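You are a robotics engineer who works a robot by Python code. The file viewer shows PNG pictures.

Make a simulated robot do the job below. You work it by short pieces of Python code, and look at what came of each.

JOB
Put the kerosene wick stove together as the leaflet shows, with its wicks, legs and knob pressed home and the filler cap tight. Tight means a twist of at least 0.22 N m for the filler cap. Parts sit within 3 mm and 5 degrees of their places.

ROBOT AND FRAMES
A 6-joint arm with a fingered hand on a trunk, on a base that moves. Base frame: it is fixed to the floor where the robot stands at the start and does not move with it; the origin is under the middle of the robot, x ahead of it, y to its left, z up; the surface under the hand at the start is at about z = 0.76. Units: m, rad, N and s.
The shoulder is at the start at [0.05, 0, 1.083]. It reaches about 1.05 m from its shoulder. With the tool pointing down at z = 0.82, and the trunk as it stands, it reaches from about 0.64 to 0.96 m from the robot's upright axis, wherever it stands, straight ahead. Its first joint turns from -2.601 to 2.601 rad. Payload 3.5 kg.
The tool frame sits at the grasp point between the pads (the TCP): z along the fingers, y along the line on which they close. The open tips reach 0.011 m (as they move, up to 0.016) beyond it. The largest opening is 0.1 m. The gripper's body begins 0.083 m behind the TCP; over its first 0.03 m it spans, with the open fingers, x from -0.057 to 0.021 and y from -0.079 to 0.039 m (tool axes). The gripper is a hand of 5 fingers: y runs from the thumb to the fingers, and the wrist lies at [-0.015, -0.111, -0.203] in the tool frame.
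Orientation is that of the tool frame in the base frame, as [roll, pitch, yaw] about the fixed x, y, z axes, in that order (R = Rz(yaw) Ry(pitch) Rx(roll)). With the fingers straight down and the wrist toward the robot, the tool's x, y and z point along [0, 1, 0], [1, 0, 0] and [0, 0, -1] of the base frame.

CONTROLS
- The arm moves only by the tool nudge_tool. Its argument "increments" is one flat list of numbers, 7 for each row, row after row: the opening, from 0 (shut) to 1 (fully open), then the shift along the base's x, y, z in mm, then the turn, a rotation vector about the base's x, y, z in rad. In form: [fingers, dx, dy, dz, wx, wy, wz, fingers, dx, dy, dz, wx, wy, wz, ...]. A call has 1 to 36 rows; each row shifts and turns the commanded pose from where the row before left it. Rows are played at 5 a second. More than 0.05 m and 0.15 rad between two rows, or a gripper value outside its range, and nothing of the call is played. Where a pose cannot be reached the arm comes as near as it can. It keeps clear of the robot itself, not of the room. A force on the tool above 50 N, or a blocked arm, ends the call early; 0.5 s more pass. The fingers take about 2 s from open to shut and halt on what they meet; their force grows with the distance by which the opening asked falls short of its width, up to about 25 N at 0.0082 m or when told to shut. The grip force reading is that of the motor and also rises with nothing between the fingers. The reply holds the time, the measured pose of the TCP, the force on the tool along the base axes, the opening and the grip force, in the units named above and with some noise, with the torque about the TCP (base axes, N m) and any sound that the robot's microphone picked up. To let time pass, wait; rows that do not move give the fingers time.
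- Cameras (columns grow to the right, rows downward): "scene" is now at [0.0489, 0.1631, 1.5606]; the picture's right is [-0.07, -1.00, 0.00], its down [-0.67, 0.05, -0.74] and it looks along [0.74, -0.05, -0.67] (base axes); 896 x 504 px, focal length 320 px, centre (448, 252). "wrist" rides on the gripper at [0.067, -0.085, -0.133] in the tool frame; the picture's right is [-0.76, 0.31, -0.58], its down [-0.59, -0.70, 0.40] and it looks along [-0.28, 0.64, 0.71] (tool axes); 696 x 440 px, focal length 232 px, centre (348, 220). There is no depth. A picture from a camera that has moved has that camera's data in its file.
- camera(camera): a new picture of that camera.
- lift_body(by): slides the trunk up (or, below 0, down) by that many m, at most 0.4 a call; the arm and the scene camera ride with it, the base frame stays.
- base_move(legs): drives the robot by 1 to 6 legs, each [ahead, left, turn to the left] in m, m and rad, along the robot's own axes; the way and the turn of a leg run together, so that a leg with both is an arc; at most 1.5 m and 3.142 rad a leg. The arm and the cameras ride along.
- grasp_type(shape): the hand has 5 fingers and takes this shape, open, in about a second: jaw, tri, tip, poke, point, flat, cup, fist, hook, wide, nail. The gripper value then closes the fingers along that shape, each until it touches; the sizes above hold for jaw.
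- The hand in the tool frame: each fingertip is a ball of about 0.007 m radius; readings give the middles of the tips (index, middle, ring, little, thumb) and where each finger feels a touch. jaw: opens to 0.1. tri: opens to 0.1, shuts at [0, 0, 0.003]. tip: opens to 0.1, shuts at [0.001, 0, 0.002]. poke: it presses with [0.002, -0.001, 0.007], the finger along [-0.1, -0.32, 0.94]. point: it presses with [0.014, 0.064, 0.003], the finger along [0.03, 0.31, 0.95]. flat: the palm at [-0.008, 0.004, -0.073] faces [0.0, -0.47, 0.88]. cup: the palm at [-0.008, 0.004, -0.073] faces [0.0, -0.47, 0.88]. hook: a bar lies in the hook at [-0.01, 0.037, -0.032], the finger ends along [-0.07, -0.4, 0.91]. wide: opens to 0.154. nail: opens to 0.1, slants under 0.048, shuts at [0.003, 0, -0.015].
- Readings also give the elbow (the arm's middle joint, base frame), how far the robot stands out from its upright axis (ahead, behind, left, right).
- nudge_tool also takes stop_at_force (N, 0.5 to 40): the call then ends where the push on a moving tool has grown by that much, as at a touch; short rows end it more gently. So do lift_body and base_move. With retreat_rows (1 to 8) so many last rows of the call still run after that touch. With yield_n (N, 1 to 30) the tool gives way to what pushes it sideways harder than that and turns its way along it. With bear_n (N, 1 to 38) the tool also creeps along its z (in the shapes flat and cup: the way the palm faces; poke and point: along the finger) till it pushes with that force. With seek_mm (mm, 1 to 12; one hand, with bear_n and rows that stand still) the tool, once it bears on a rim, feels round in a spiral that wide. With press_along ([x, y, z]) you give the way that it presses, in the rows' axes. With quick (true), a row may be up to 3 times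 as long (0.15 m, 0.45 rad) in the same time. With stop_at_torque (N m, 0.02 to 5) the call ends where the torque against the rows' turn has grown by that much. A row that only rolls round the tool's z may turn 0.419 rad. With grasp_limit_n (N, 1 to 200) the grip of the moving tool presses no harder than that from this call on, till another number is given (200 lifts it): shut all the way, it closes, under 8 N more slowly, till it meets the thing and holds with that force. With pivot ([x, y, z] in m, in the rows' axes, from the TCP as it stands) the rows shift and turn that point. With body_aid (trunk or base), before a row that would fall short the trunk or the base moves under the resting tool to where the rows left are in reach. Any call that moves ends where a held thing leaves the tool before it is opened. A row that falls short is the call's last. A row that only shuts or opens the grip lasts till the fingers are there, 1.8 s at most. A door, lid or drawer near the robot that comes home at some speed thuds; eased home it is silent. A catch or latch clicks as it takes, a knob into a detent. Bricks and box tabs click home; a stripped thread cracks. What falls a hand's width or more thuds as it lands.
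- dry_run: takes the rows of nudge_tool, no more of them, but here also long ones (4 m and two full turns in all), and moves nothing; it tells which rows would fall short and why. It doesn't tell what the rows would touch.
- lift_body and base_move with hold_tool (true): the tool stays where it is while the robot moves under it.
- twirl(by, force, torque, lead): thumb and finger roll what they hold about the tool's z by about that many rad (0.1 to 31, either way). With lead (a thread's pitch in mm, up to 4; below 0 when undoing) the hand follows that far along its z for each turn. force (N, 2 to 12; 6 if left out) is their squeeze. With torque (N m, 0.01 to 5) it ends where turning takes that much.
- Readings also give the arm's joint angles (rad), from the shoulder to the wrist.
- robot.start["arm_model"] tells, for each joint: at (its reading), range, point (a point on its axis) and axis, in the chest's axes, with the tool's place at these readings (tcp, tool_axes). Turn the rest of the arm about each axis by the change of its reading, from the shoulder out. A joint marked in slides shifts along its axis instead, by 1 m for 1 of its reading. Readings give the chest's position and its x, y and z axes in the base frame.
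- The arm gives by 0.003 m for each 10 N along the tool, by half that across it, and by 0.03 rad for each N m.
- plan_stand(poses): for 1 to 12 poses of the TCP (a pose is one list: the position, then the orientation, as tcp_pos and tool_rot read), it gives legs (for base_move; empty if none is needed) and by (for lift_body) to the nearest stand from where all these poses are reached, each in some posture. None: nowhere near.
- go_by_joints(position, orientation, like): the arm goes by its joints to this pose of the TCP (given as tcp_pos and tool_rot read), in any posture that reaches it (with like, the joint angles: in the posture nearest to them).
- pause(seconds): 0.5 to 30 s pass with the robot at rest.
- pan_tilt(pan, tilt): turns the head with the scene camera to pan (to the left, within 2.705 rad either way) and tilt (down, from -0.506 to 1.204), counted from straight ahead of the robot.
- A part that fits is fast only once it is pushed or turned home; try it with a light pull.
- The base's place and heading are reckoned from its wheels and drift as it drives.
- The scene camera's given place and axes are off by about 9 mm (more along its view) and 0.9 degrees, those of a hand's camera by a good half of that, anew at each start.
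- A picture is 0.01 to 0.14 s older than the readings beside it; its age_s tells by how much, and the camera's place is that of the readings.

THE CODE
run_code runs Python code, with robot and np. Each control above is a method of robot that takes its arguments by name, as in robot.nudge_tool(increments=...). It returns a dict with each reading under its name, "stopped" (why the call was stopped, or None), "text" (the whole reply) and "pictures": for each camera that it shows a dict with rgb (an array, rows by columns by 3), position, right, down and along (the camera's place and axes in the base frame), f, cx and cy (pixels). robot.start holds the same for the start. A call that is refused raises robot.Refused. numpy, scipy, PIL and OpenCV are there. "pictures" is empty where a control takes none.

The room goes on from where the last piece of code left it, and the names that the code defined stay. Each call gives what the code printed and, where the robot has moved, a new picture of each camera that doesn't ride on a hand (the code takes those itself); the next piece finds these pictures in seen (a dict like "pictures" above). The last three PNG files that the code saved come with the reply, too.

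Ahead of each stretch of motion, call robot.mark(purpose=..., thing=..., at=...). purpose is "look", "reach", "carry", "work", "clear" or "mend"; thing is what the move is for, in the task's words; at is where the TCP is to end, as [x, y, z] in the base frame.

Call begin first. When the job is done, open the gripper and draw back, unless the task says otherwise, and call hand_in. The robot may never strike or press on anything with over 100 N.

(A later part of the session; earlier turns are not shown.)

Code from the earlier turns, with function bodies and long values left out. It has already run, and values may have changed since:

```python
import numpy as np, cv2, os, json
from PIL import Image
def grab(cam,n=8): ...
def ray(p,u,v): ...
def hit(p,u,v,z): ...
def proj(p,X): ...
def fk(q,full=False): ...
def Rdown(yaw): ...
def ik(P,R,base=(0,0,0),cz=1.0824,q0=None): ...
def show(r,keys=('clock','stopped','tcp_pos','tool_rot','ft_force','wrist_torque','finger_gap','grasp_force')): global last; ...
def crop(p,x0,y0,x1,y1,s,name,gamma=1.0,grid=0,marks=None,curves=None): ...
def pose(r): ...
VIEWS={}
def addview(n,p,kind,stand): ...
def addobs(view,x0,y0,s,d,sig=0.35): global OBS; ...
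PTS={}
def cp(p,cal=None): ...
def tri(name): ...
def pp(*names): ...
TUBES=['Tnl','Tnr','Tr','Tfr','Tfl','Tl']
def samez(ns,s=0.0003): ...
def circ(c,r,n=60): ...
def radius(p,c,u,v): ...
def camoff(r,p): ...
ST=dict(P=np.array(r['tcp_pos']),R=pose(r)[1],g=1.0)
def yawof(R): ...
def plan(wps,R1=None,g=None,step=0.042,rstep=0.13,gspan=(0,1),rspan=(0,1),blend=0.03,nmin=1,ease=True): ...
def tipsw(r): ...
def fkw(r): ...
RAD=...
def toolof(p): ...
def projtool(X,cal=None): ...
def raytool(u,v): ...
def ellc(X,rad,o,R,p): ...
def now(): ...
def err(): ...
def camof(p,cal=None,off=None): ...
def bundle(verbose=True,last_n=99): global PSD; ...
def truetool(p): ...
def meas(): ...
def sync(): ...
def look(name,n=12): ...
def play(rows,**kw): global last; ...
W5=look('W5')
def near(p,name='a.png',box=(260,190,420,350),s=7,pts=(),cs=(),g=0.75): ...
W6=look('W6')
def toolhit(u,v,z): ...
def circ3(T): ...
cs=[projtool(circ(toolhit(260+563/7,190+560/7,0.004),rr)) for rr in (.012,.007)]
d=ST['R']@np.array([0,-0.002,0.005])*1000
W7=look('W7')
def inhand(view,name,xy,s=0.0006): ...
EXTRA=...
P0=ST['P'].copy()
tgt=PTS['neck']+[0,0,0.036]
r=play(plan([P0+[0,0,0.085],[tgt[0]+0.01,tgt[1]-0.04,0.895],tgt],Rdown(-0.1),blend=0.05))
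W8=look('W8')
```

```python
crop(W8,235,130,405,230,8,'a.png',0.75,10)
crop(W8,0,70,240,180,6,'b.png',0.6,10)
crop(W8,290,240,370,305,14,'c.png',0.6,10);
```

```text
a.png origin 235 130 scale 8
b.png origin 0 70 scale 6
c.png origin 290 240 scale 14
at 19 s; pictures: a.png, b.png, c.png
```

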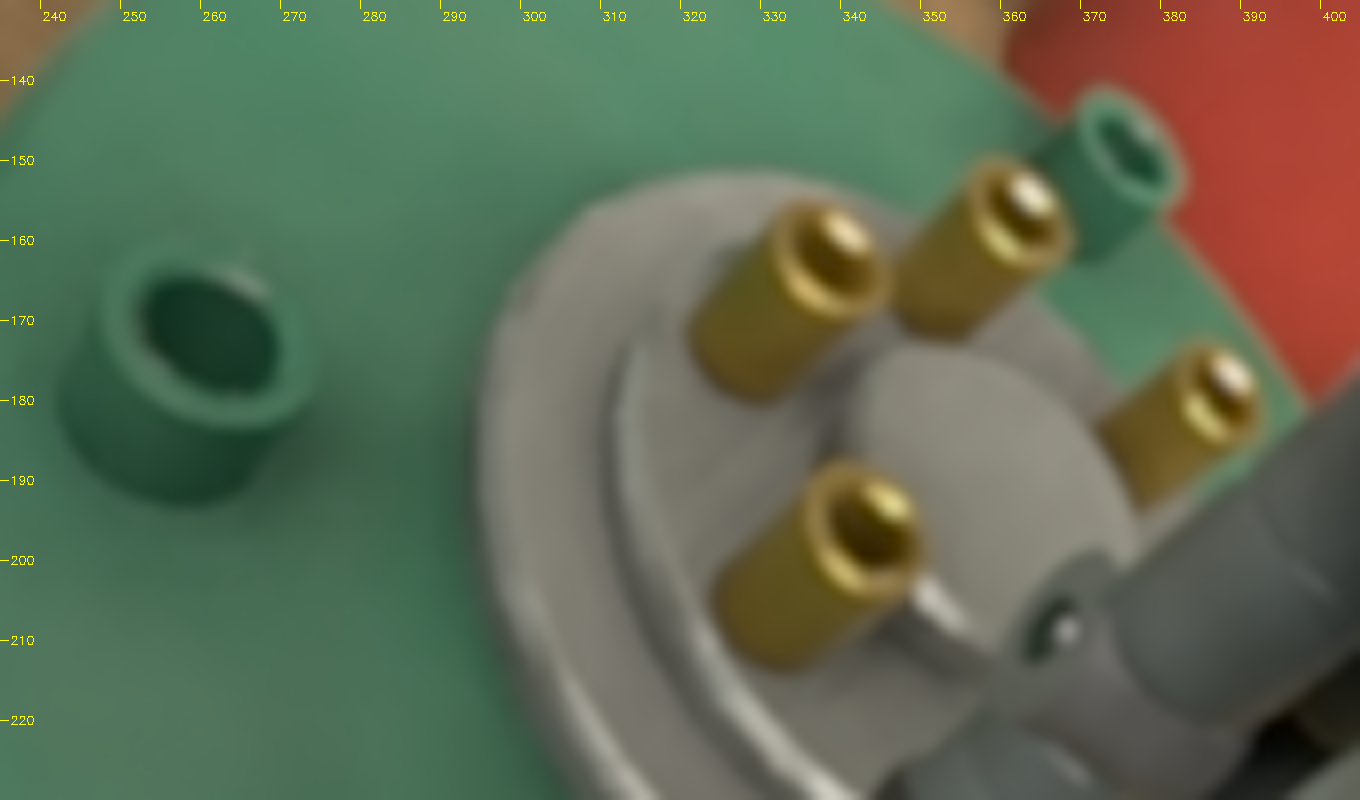

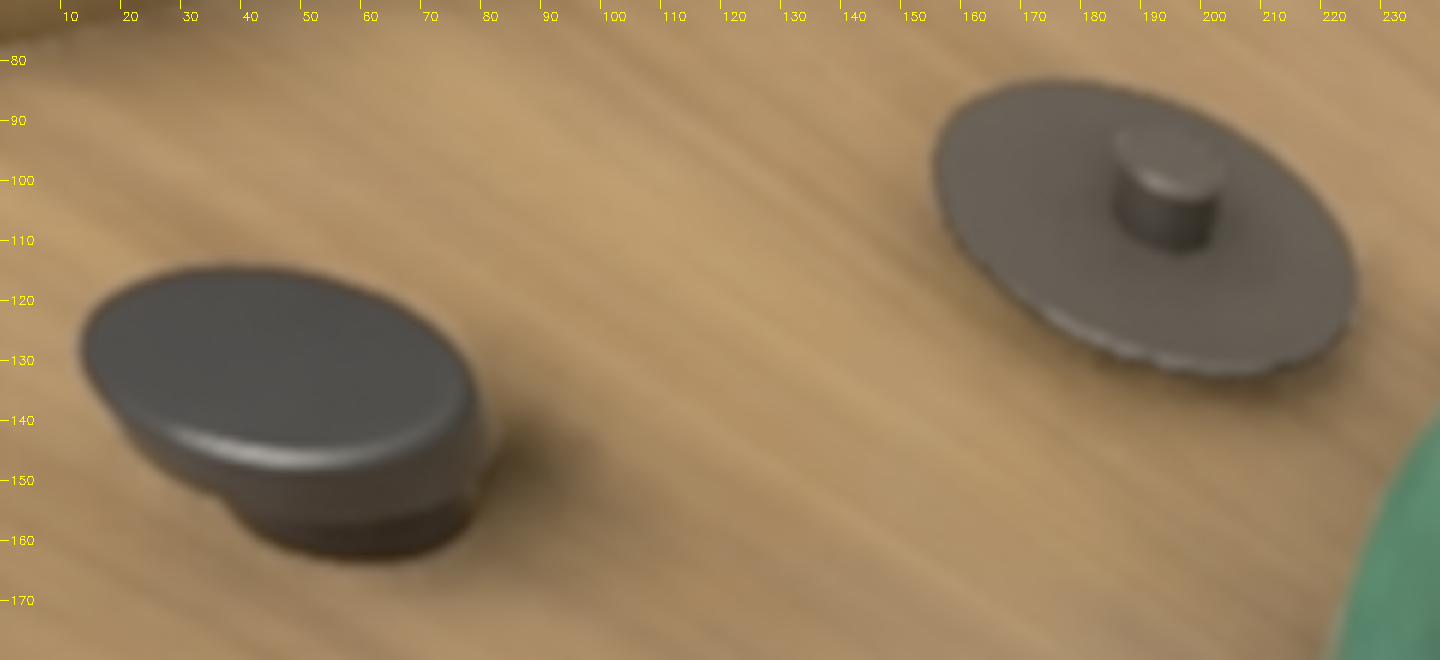

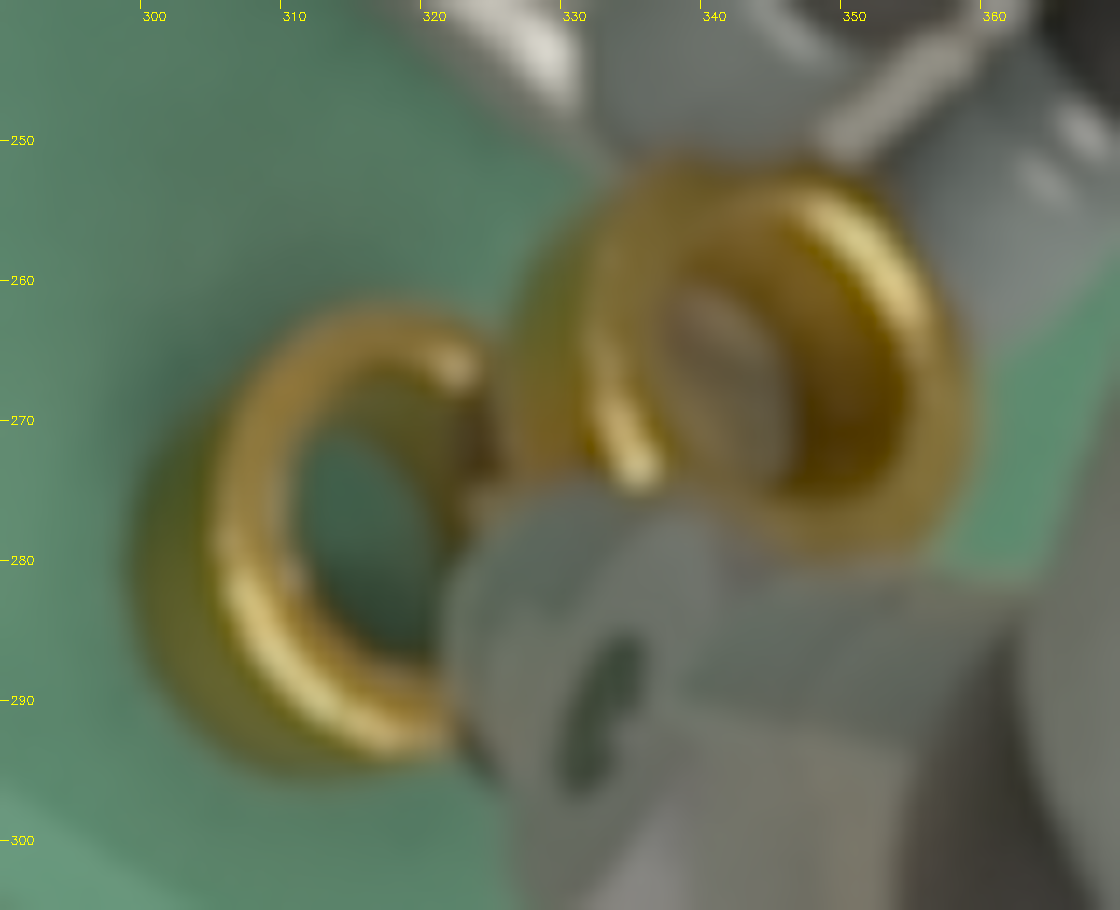

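```python
RAD.update(knob=.016,disc=.034,disck=.008)
addobs('W8',235,130,8,dict(Sl=(210,338),Tl=(831,258),Tfl=(1020,214),Tfr=(1222,396),Tnl=(864,530),Sf=(1131,150)),0.4)
addobs('W8',0,70,6,dict(knob=(277,365),disc=(1144,226),disck=(1169,158)),0.5)
addobs('W8',290,240,14,dict(neck=(414,531)),0.35)
addobs('W8',0,0,2,dict(cap=(857,687),red=(855,236),eye3=(1001,702)),0.8)
bundle(last_n=1); pp('neck','knob','disc','disck','spin','cap',*TUBES)
def here():
    return truetool(VIEWS[list(VIEWS)[-1]])
T,R=truetool(W8); print('neck in tool',(R.T@(PTS['neck']-T)*1000).round(1))
d=PTS['neck']-(T+R@np.array([-0.0006,0,0])); print(d*1000)
sync(); P0=ST['P'].copy()
r=play(plan([P0+[d[0],d[1],-0.012],P0+[d[0],d[1],-0.033]],step=0.006,blend=0.004,ease=False),stop_at_force=3)
W9=look('W9'); near(W9,box=(290,220,390,320),s=11,pts=['neck'],cs=[('neck',.0135)],g=0.6);
```

```text
wrist [ 2.5  1.8  3.7  5.3 -5.4 -2.5] sd [0.9 0.8 1.9 2.9 2.5 3.1]
scene [ 3.1 -3.3  4.1 -0.8 11.2 -8.2] stand {0: [-2.4, 3.6, 2.5], 1: [0.0, 0.0, 0.0]}
W8 rms 0.24 off [ 0.4  0.5  0.3 -0.5 -0.3  0. ] []
neck [446.6 158.8 835.7] +- [1.3 1.2 1.8]
knob [470.2 373.6 788.9] +- [1.9 1.8 2.5]
disc [582.9 341.4 771.6] +- [2.8 1.8 3.1]
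disck [582.6 341.3 786.8] +- [2.3 1.7 2.6]
spin [589.2  61.2 838.7] +- [1.5 1.1 1.8]
cap [458.8 -34.6 786.4] +- [1.1 1.1 1.8]
Tnl [514.4 173.2 860.3] +- [1.4 1.2 1.7]
Tnr [511.9 134.3 860.3] +- [1.4 1.2 1.7]
Tr [543.1 112.7 860.3] +- [1.3 1.1 1.7]
Tfr [577.9 129.2 860.3] +- [1.4 1.2 1.7]
Tfl [581.  167.6 860.3] +- [1.5 1.2 1.7]
Tl [549.  189.4 860.4] +- [1.5 1.2 1.7]
neck in tool [ 0.  -0.9 36.5]
[ -0.79627258   0.72095877 -36.46752555]
t=21.0 n=6 P [446.4 159.6 842.6] yaw -0.101 err [0.1 0.6 3.8] [ 1. -1.  0.] F [-0.4, -0.2, 1.3] T [-0.02, 0.0, -0.03] gap 0.013 grip 9.8 STOP stopped in row 6: the force on the tool changed by as much as was asked; the commanded pose now lies on the row's line, as far along as the tool got
     touch : [[0.0066, 0.0088, 0.003], [-0.007, 0.01, 0.003], None, None, [-0.0002, -0.0121, 0.0034]]
     stopped in row 6 : the force on the tool changed by as much as was asked; the commanded pose now lies on the row's line, as far along as the tool got
a.png origin 290 220 scale 11
at 21 s; pictures: scene, a.png
```

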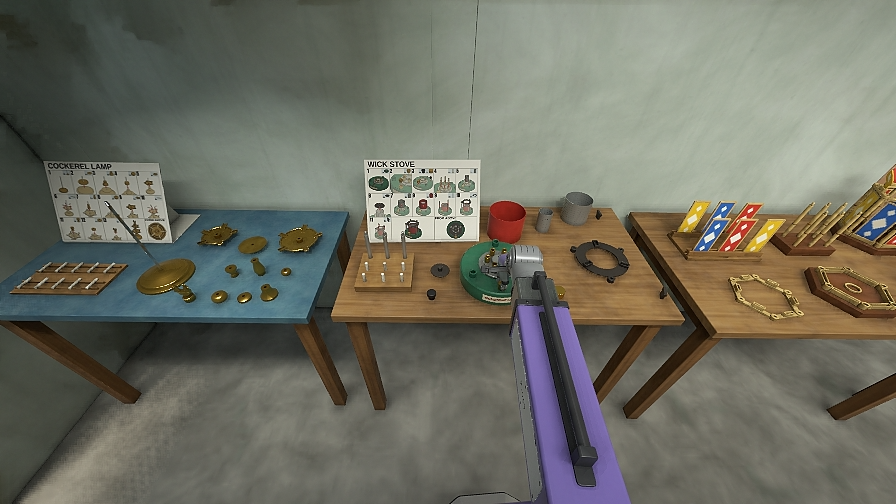

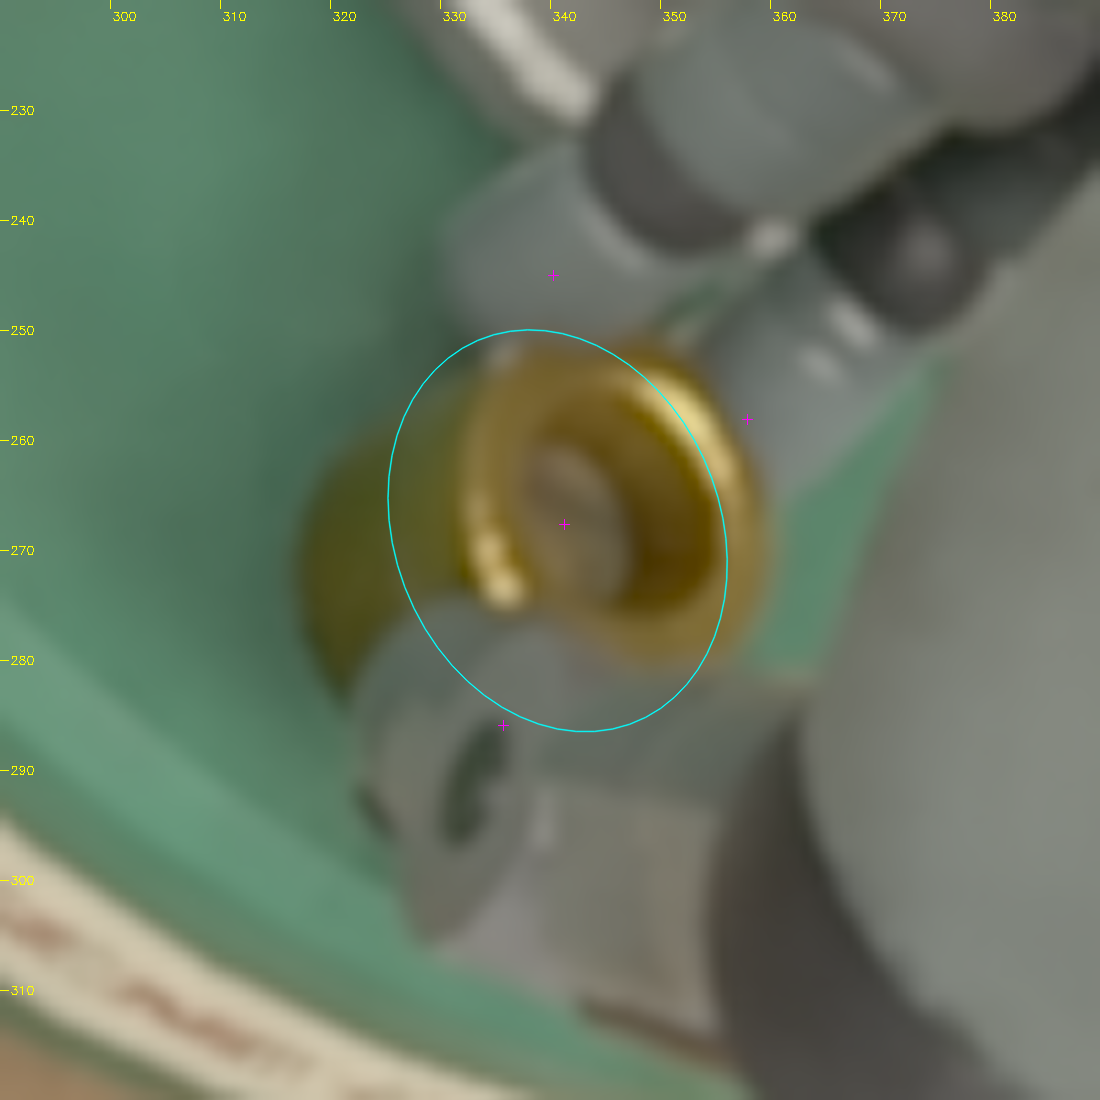

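```python
def Z(n=1,g=None): return [[ST['g'] if g is None else g,0,0,0,0,0,0] for _ in range(n)]
robot.mark(purpose='clear',thing='strainer',at=[0.447,0.16,0.885])
P0=ST['P'].copy(); rows=Z(1,0.36); ST['g']=0.36
r=play(rows+plan([P0+[0,0,0.04]],g=0.45,step=0.025))
W10=look('W10'); near(W10,box=(270,220,390,330),s=9,pts=['neck'],cs=[(PTS['neck']+[0,0,.0075],.012)],g=0.6)
robot.mark(purpose='reach',thing='knob',at=[0.470,0.374,0.787])
tgt=PTS['knob']+[0,0,0.05]
r=play(plan([[0.46,0.28,0.89],tgt],Rdown(0.15),g=0.55,blend=0.08))
W11=look('W11')
crop(W11,0,0,696,440,2,'b.png',0.8,50,marks=[proj(cp(W11),PTS[k]) for k in PTS if (PTS[k]-W11['position'])@W11['along']>0.02])
near(W11,'c.png',box=(260,220,380,330),s=9,pts=['knob'],cs=[('knob',.016)],g=0.6);
```

```text
t=24.0 n=3 P [447.6 160.4 881.3] yaw -0.098 err [ 1.2  0.8 -1.3] [0. 2. 3.] F [0.4, 0.3, 0.3] T [0.02, 0.03, 0.0] gap 0.0435 grip 0.1 
a.png origin 270 220 scale 9
t=26.7 n=8 P [473.1 374.3 838.8] yaw 0.156 err [ 2.9  0.7 -0.1] [-2.  6.  6.] F [0.2, -0.3, 1.0] T [0.01, 0.0, -0.01] gap 0.0559 grip 0.0 
b.png origin 0 0 scale 2
c.png origin 260 220 scale 9
at 27 s; pictures: scene, a.png, b.png, c.png
```

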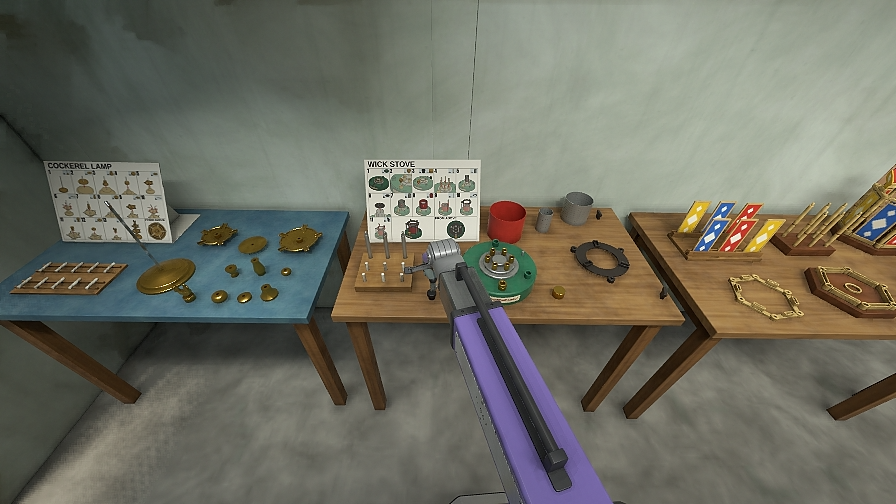

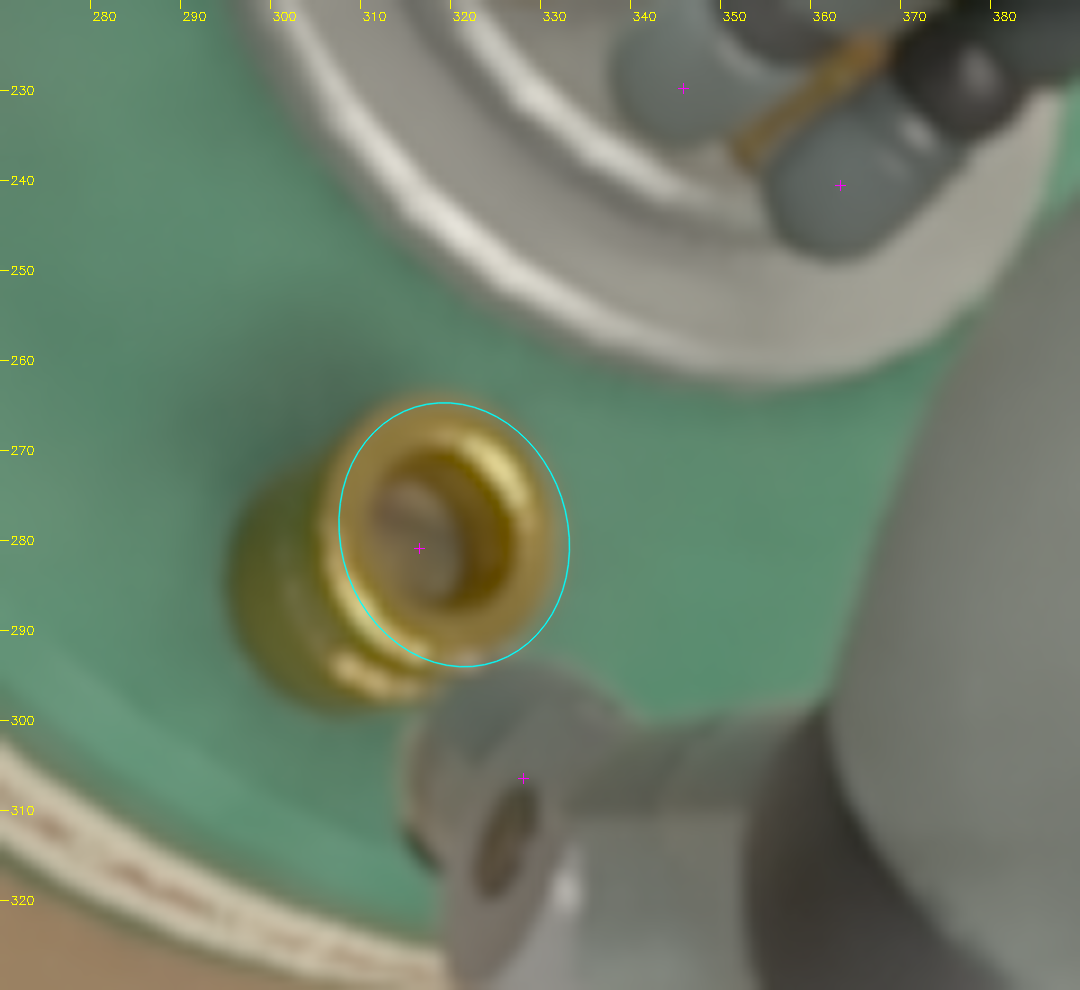

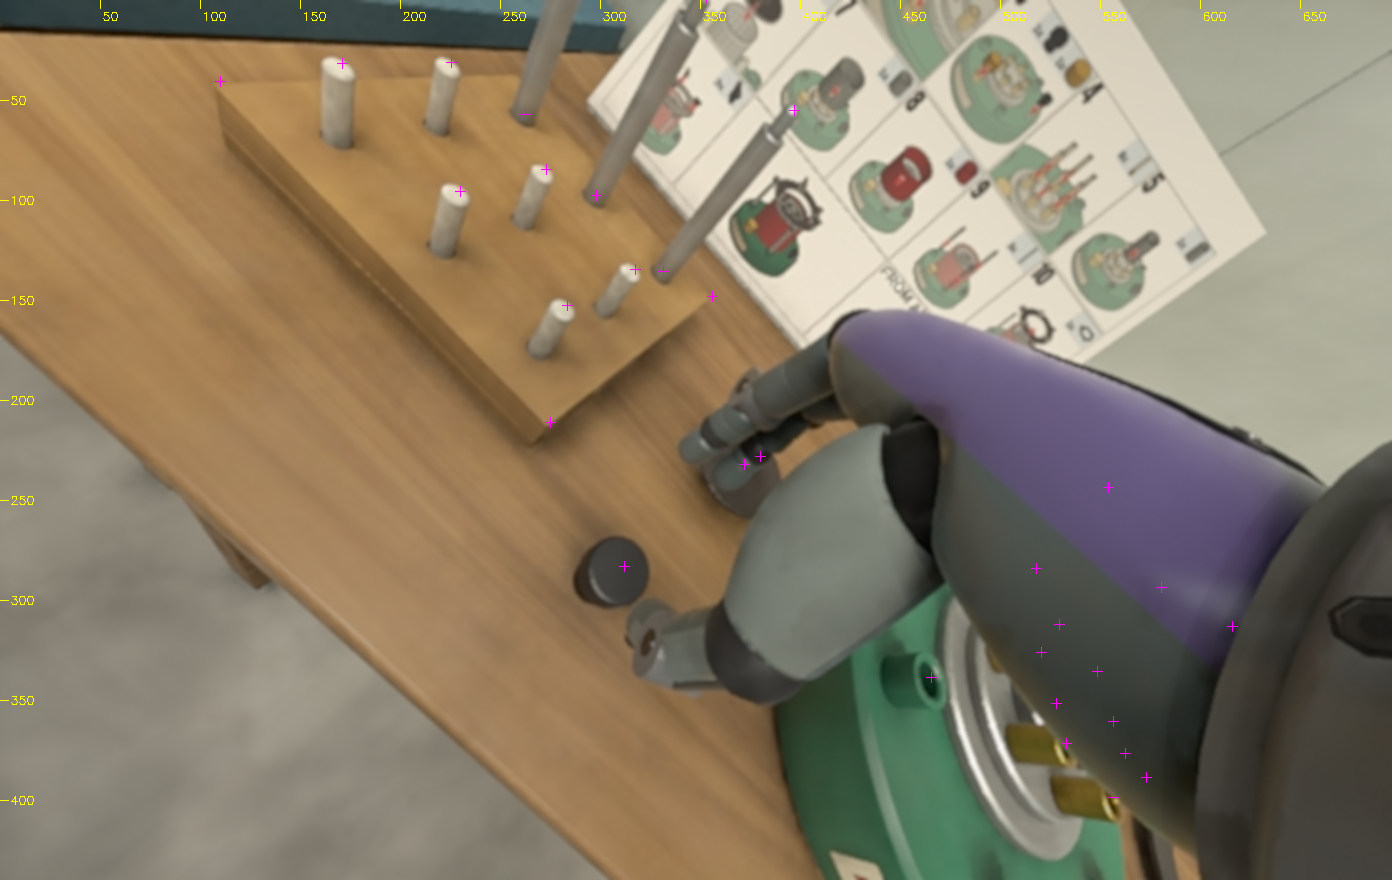

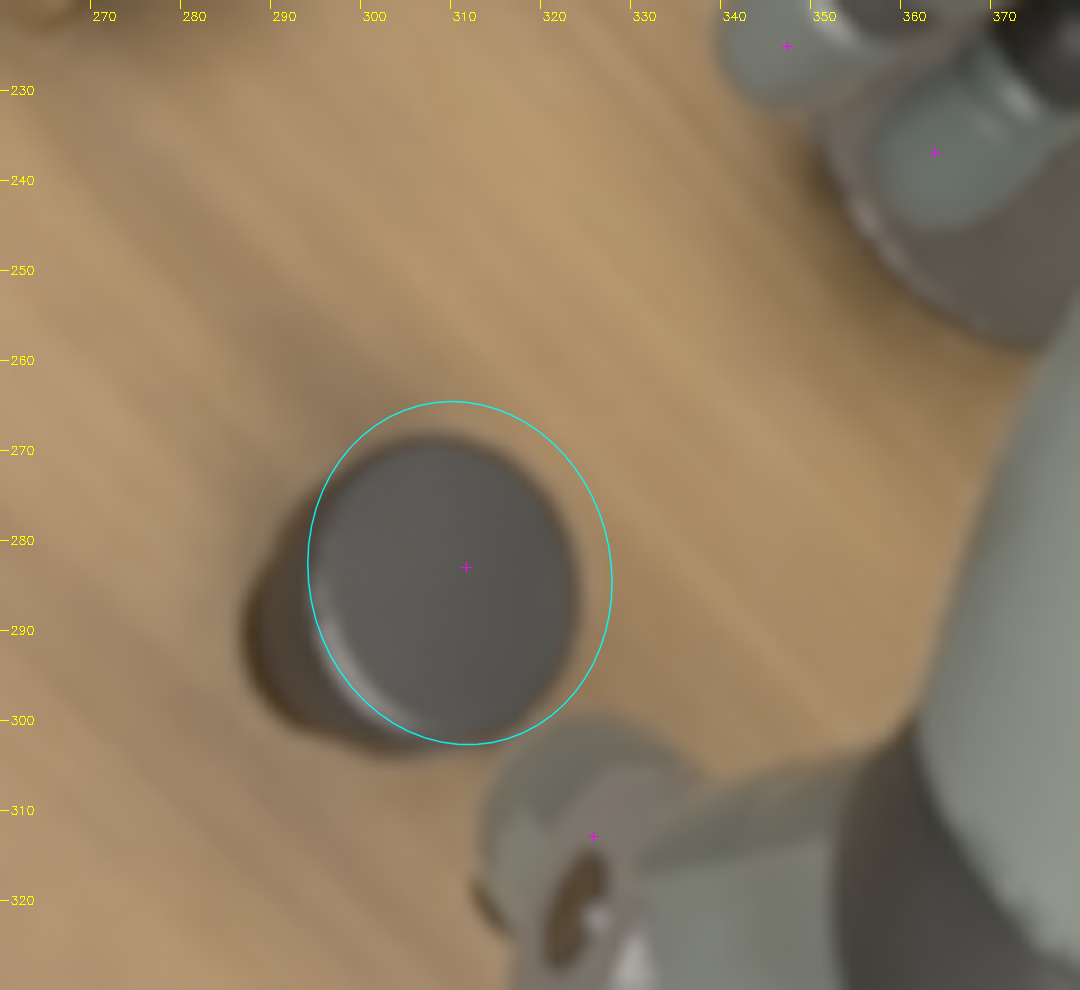

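```python
crop(W11,95,0,415,235,4,'a.png',0.8,10)
# rectify the leaflet
def rect(p,quad,W=1400,H=950,name='b.png'):
    M=cv2.getPerspectiveTransform(np.float32([[0,0],[W,0],[W,H],[0,H]]),np.float32(quad)-0.5)
    a=cv2.warpPerspective(p['f32'],M,(W,H),flags=cv2.INTER_CUBIC|cv2.WARP_INVERSE_MAP)
    a=a+1.0*(a-cv2.GaussianBlur(a,(0,0),6))
    Image.fromarray(np.clip(a,0,255).astype(np.uint8)).save(name)
addobs('S0',278,195,10,dict(ltl=(17,27),ltr=(1434,20),lbr=(1453,965),lbl=(130,990)),0.5)
addobs('S1',0,0,1,dict(ltl=(363.7,159.8),ltr=(480.5,159.8),lbr=(479.2,241.2),lbl=(369.5,243)),0.7)
addobs('W11',0,0,2,dict(ltr=(1267,233),lbl=(585,102)),0.8)
addobs('W8',0,0,2,dict(lbr=(682,259)),0.8)
addobs('W1',0,110,6,dict(lbr=(1267,103)),0.6)
for k in('ltl','ltr','lbr','lbl'): PTS[k]=tri(k); print(k,PTS[k].round(3))
rect(W11,[proj(cp(W11),PTS[k]) for k in('ltl','ltr','lbr','lbl')])
crop(W11,420,320,580,440,6,'c.png',0.8,10);
```

```text
a.png origin 95 0 scale 4
ltl [0.9   0.597 1.029]
ltr [0.887 0.176 1.027]
lbr [0.731 0.183 0.771]
lbl [0.747 0.602 0.768]
c.png origin 420 320 scale 6
at 27 s; pictures: a.png, b.png, c.png
```

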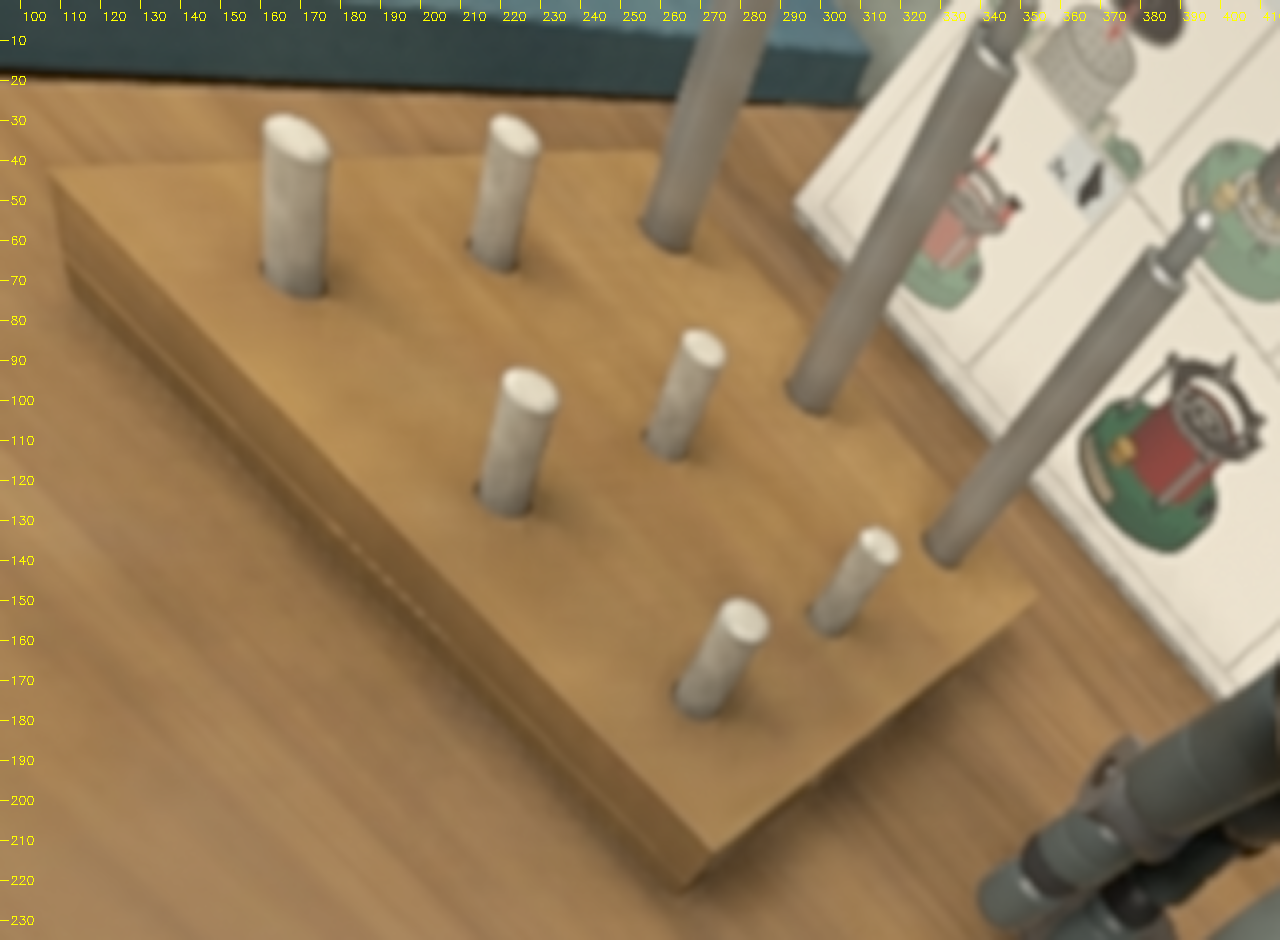

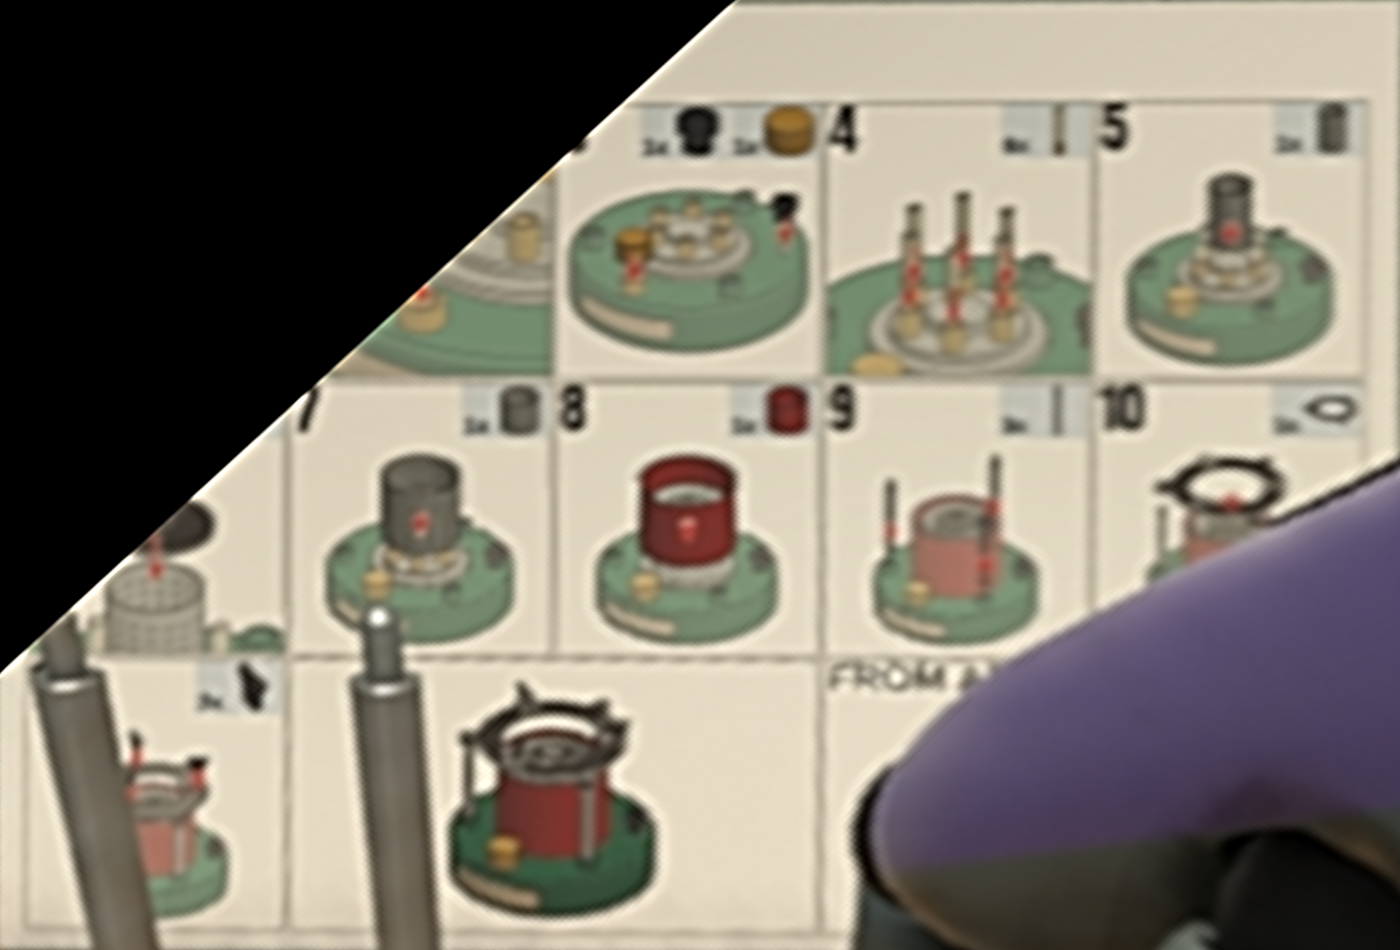

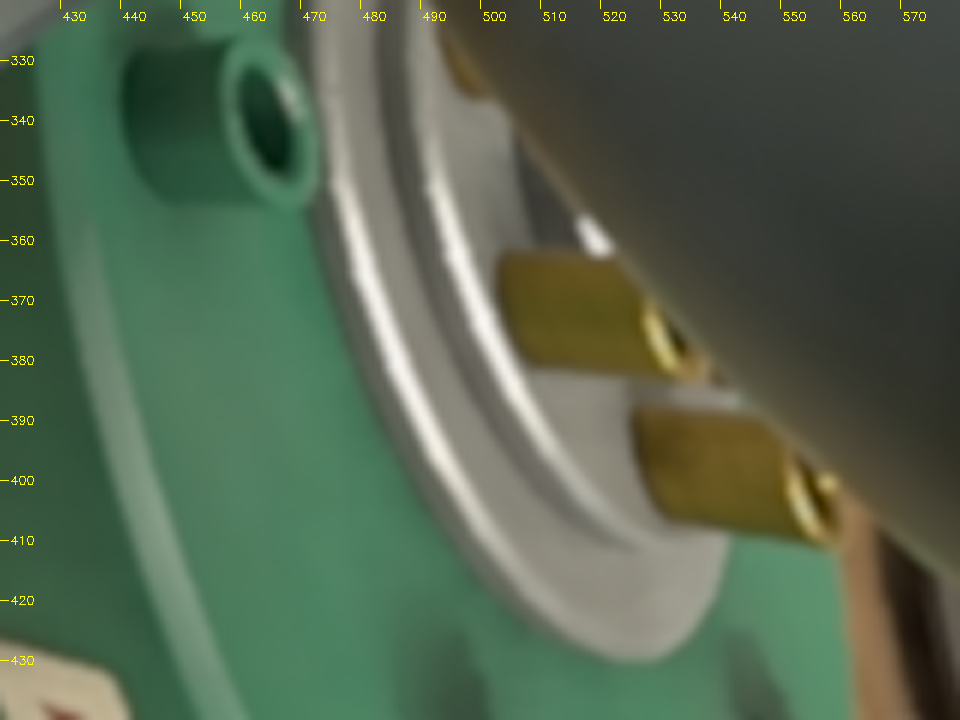

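```python
addobs('W11',95,0,4,dict(w3=(297,139),w6=(515,136),w2=(530,390),w5=(704,349),w1=(744,620),w4=(879,546),L1=(1205,220),Rnl=(48,170),Rnr=(711,851),Rfr=(1038,592)),0.45)
addobs('W11',420,320,6,dict(Sl=(270,124),Tnr=(812,497)),0.5)
addobs('W11',260,220,9,dict(knob=(444,589)),0.4)
addobs('W10',270,220,9,dict(strtop=(440,523)),0.4); RAD.update(strtop=.012,knob=.0148); PTS['strtop']=PTS['neck']+[0,0,.0075]
EXTRA.append(lambda d,cal:(d['strtop']-d['neck']-[0,0,.0075])/[.0007,.0007,.001])
bundle(last_n=2); pp('neck','knob','spin','w1','w2','w3','w4','w5','w6','L1','Rnr')
def shift_to(X,inhand=(0,0,0),R=None,view=None):
    """commanded target so that the tool-frame point inhand comes to X, from the fitted pose of the last view"""
    T,Rt=truetool(view or VIEWS[list(VIEWS)[-1]]); R=Rt if R is None else R
    return ST['P']+(np.array(X)-R@np.array(inhand)-T)
sync(); Rg=Rdown(0.15); tgt=shift_to(PTS['knob'],(-0.0004,0.0003,-0.0025),Rg)+[0.0005,0,0.001]
r=play(plan([tgt+[0,0,0.025],tgt],Rg,g=0.48,step=0.02))
W12=look('W12'); near(W12,pts=['knob'],cs=[('knob',.0148)],g=0.6); T,R=W12['P'],W12['R']; print(R.T@(PTS['knob']-T)*1000)
```

```text
wrist [ 2.7  2.   4.   6.2 -5.9 -5.3] sd [0.8 0.8 1.9 2.5 2.1 2.2]
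scene [  4.6  -0.9   2.6   0.3   9.4 -11.7] stand {0: [-1.1, 4.6, 2.0], 1: [0.0, 0.0, 0.0]}
W11 rms 0.25 off [ 0.7  0.1  0.3  0.  -0.2  0.2] []
W10 rms 0.11 off [-0.5 -0.6  0.  -0.5  0.3 -0.3] []
neck [446.4 158.6 835.1] +- [1.2 1.  1.7]
knob [469.3 373.5 788. ] +- [1.5 1.1 1.9]
spin [589.3  61.3 838.2] +- [1.4 1.1 1.8]
w1 [522.1 467.1 820.6] +- [1.9 1.2 2.1]
w2 [525.1 527.  820.6] +- [1.9 1.4 2.1]
w3 [528.4 587.1 820.6] +- [2.  1.6 2.1]
w4 [571.7 464.3 820.6] +- [2.  1.2 2.1]
w5 [575.  524.3 820.6] +- [2.1 1.4 2.1]
w6 [578.3 584.4 820.6] +- [2.2 1.6 2.1]
L1 [630.3 460.8 904.4] +- [2.3 1.3 2. ]
Rnr [495.9 439.  788.6] +- [1.8 1.2 2.4]
t=28.0 n=5 P [467.4 374.9 786.4] yaw 0.147 err [-1.3  1.1  0.2] [-4. -0. -3.] F [0.8, 1.1, -0.8] T [-0.01, -0.03, 0.01] gap 0.0482 grip 0.1 
a.png origin 260 190 scale 7
[-1.6025069   1.65051918 -1.57752163]
at 28 s; pictures: scene, a.png
```

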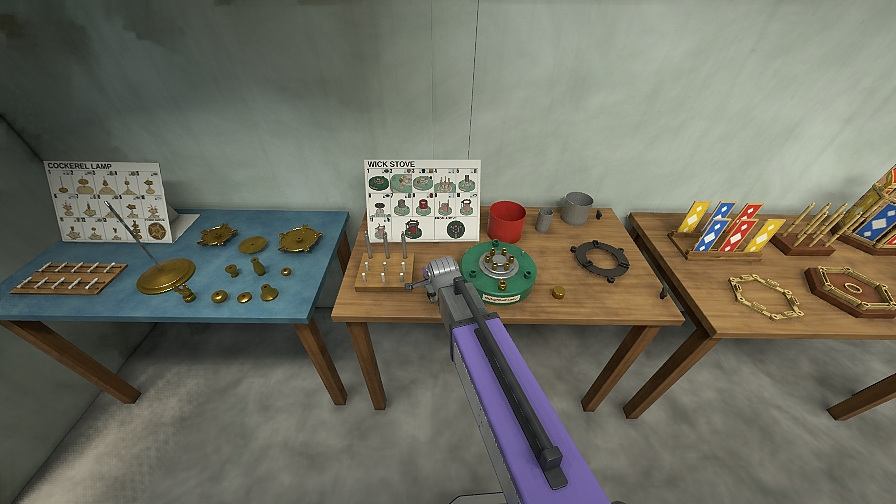

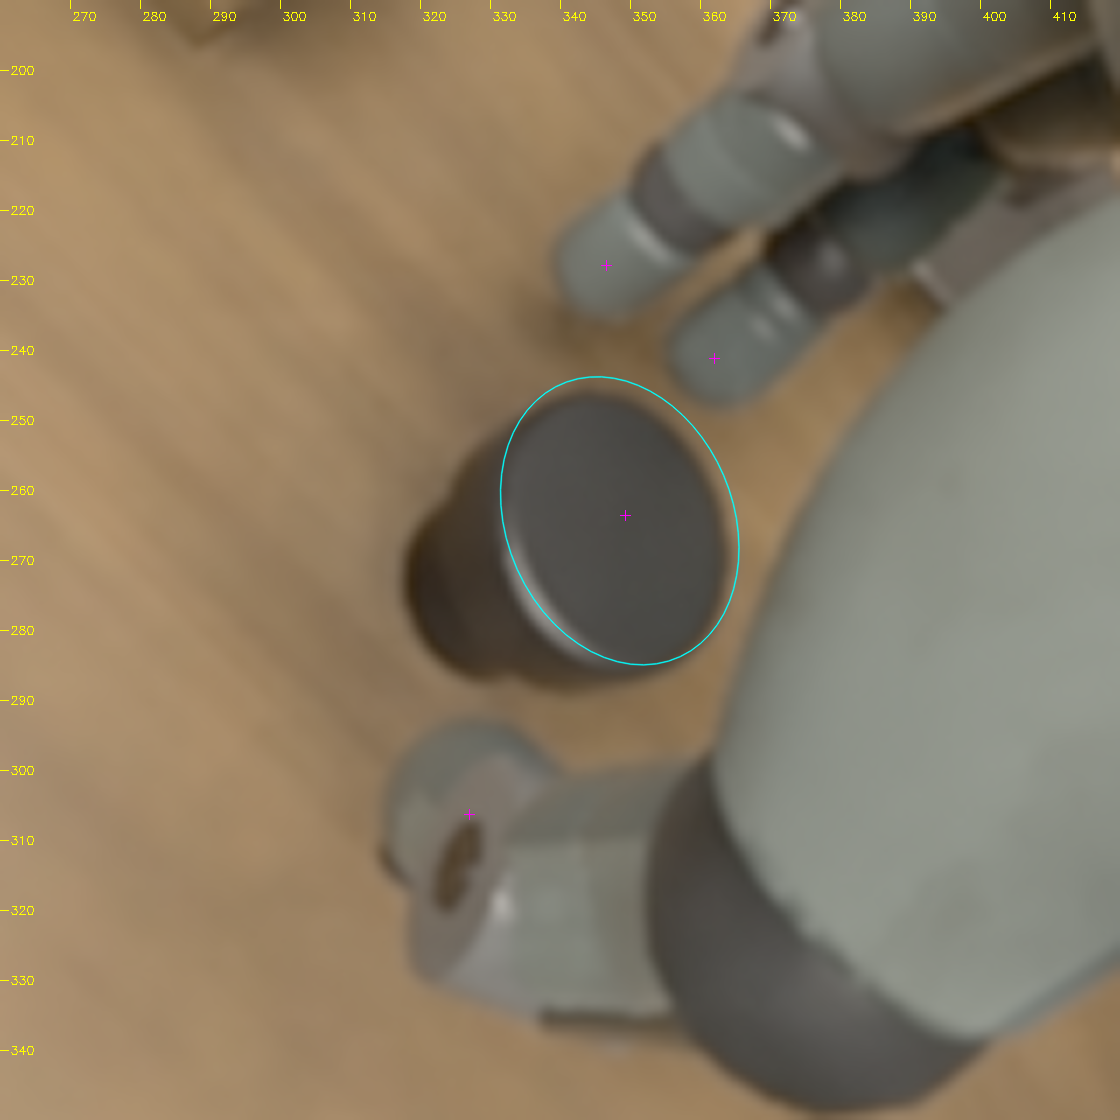

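```python
r=play(Z(1,0),grasp_limit_n=22); print(r['fingertips'],circ3(r['touch']), circ3(np.array(r['fingertips'])[[0,1,4]]))
W13=look('W13'); crop(W13,305,230,380,305,12,'a.png',0.5,10)
assert all(r['touch'][i] is not None for i in(0,1,4))
robot.mark(purpose='carry',thing='knob onto its spindle',at=[0.589,0.061,0.85])
sync(); P0=ST['P'].copy(); tgt=PTS['spin']+[0,0,0.042]
r=play(plan([P0+[0,0,0.125],[tgt[0]-0.01,tgt[1]+0.03,0.915],tgt],Rdown(-0.19),blend=0.05)); print(r['fingertips'],circ3(r['touch']), circ3(np.array(r['fingertips'])[[0,1,4]]))
W14=look('W14'); near(W14,'b.png',box=(285,230,380,315),s=11,pts=['spin'],cs=[('spin',.0033)],g=0.55)
crop(W14,0,0,696,440,2,'c.png',0.8,50,marks=[proj(cp(W14),PTS[k]) for k in PTS if (PTS[k]-W14['position'])@W14['along']>0.02]);
```

```text
t=30.0 n=1 P [467.5 374.9 786.6] yaw 0.147 err [-1.2  1.1  0.4] [-5. -0. -3.] F [-0.3, 0.1, -0.8] T [-0.01, 0.0, -0.03] gap 0.0206 grip 16.7 
     mean force : [0.21, 0.01, 0.16]
     touch : [[0.0068, 0.0086, 0.004], [-0.0068, 0.0122, 0.0044], None, None, [-0.0001, -0.0165, 0.0024]]
[[0.0099, 0.0125, 0.0032], [-0.0083, 0.016, 0.003], [-0.0235, -0.018, -0.047], [-0.0321, -0.017, -0.0562], [0.0008, -0.0213, 0.0031]] (array([-0.00331363, -0.00211816]), np.float64(0.014736506021823734)) (array([-0.00238601, -0.00231723]), np.float64(0.01924827828720396))
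a.png origin 305 230 scale 12
t=33.7 n=13 P [587.1  60.  879.4] yaw -0.191 err [-2.2 -1.3 -0.7] [ 2. -3. -1.] F [-0.1, -0.8, 0.0] T [0.02, 0.02, -0.02] gap 0.0157 grip 22.0 
     touch : [[0.0061, 0.0088, 0.0037], [-0.0089, 0.0115, 0.0037], None, None, [-0.0012, -0.0159, 0.003]]
[[0.0085, 0.0122, 0.0026], [-0.0102, 0.015, 0.0044], [-0.0233, -0.0201, -0.0552], [-0.0312, -0.0168, -0.0615], [0.0008, -0.0213, 0.0031]] (array([-0.00354697, -0.00177762]), np.float64(0.014316075052849288)) (array([-0.00329424, -0.00272401]), np.float64(0.019021833143695394))
b.png origin 285 230 scale 11
c.png origin 0 0 scale 2
at 34 s; pictures: scene, a.png, b.png, c.png
```

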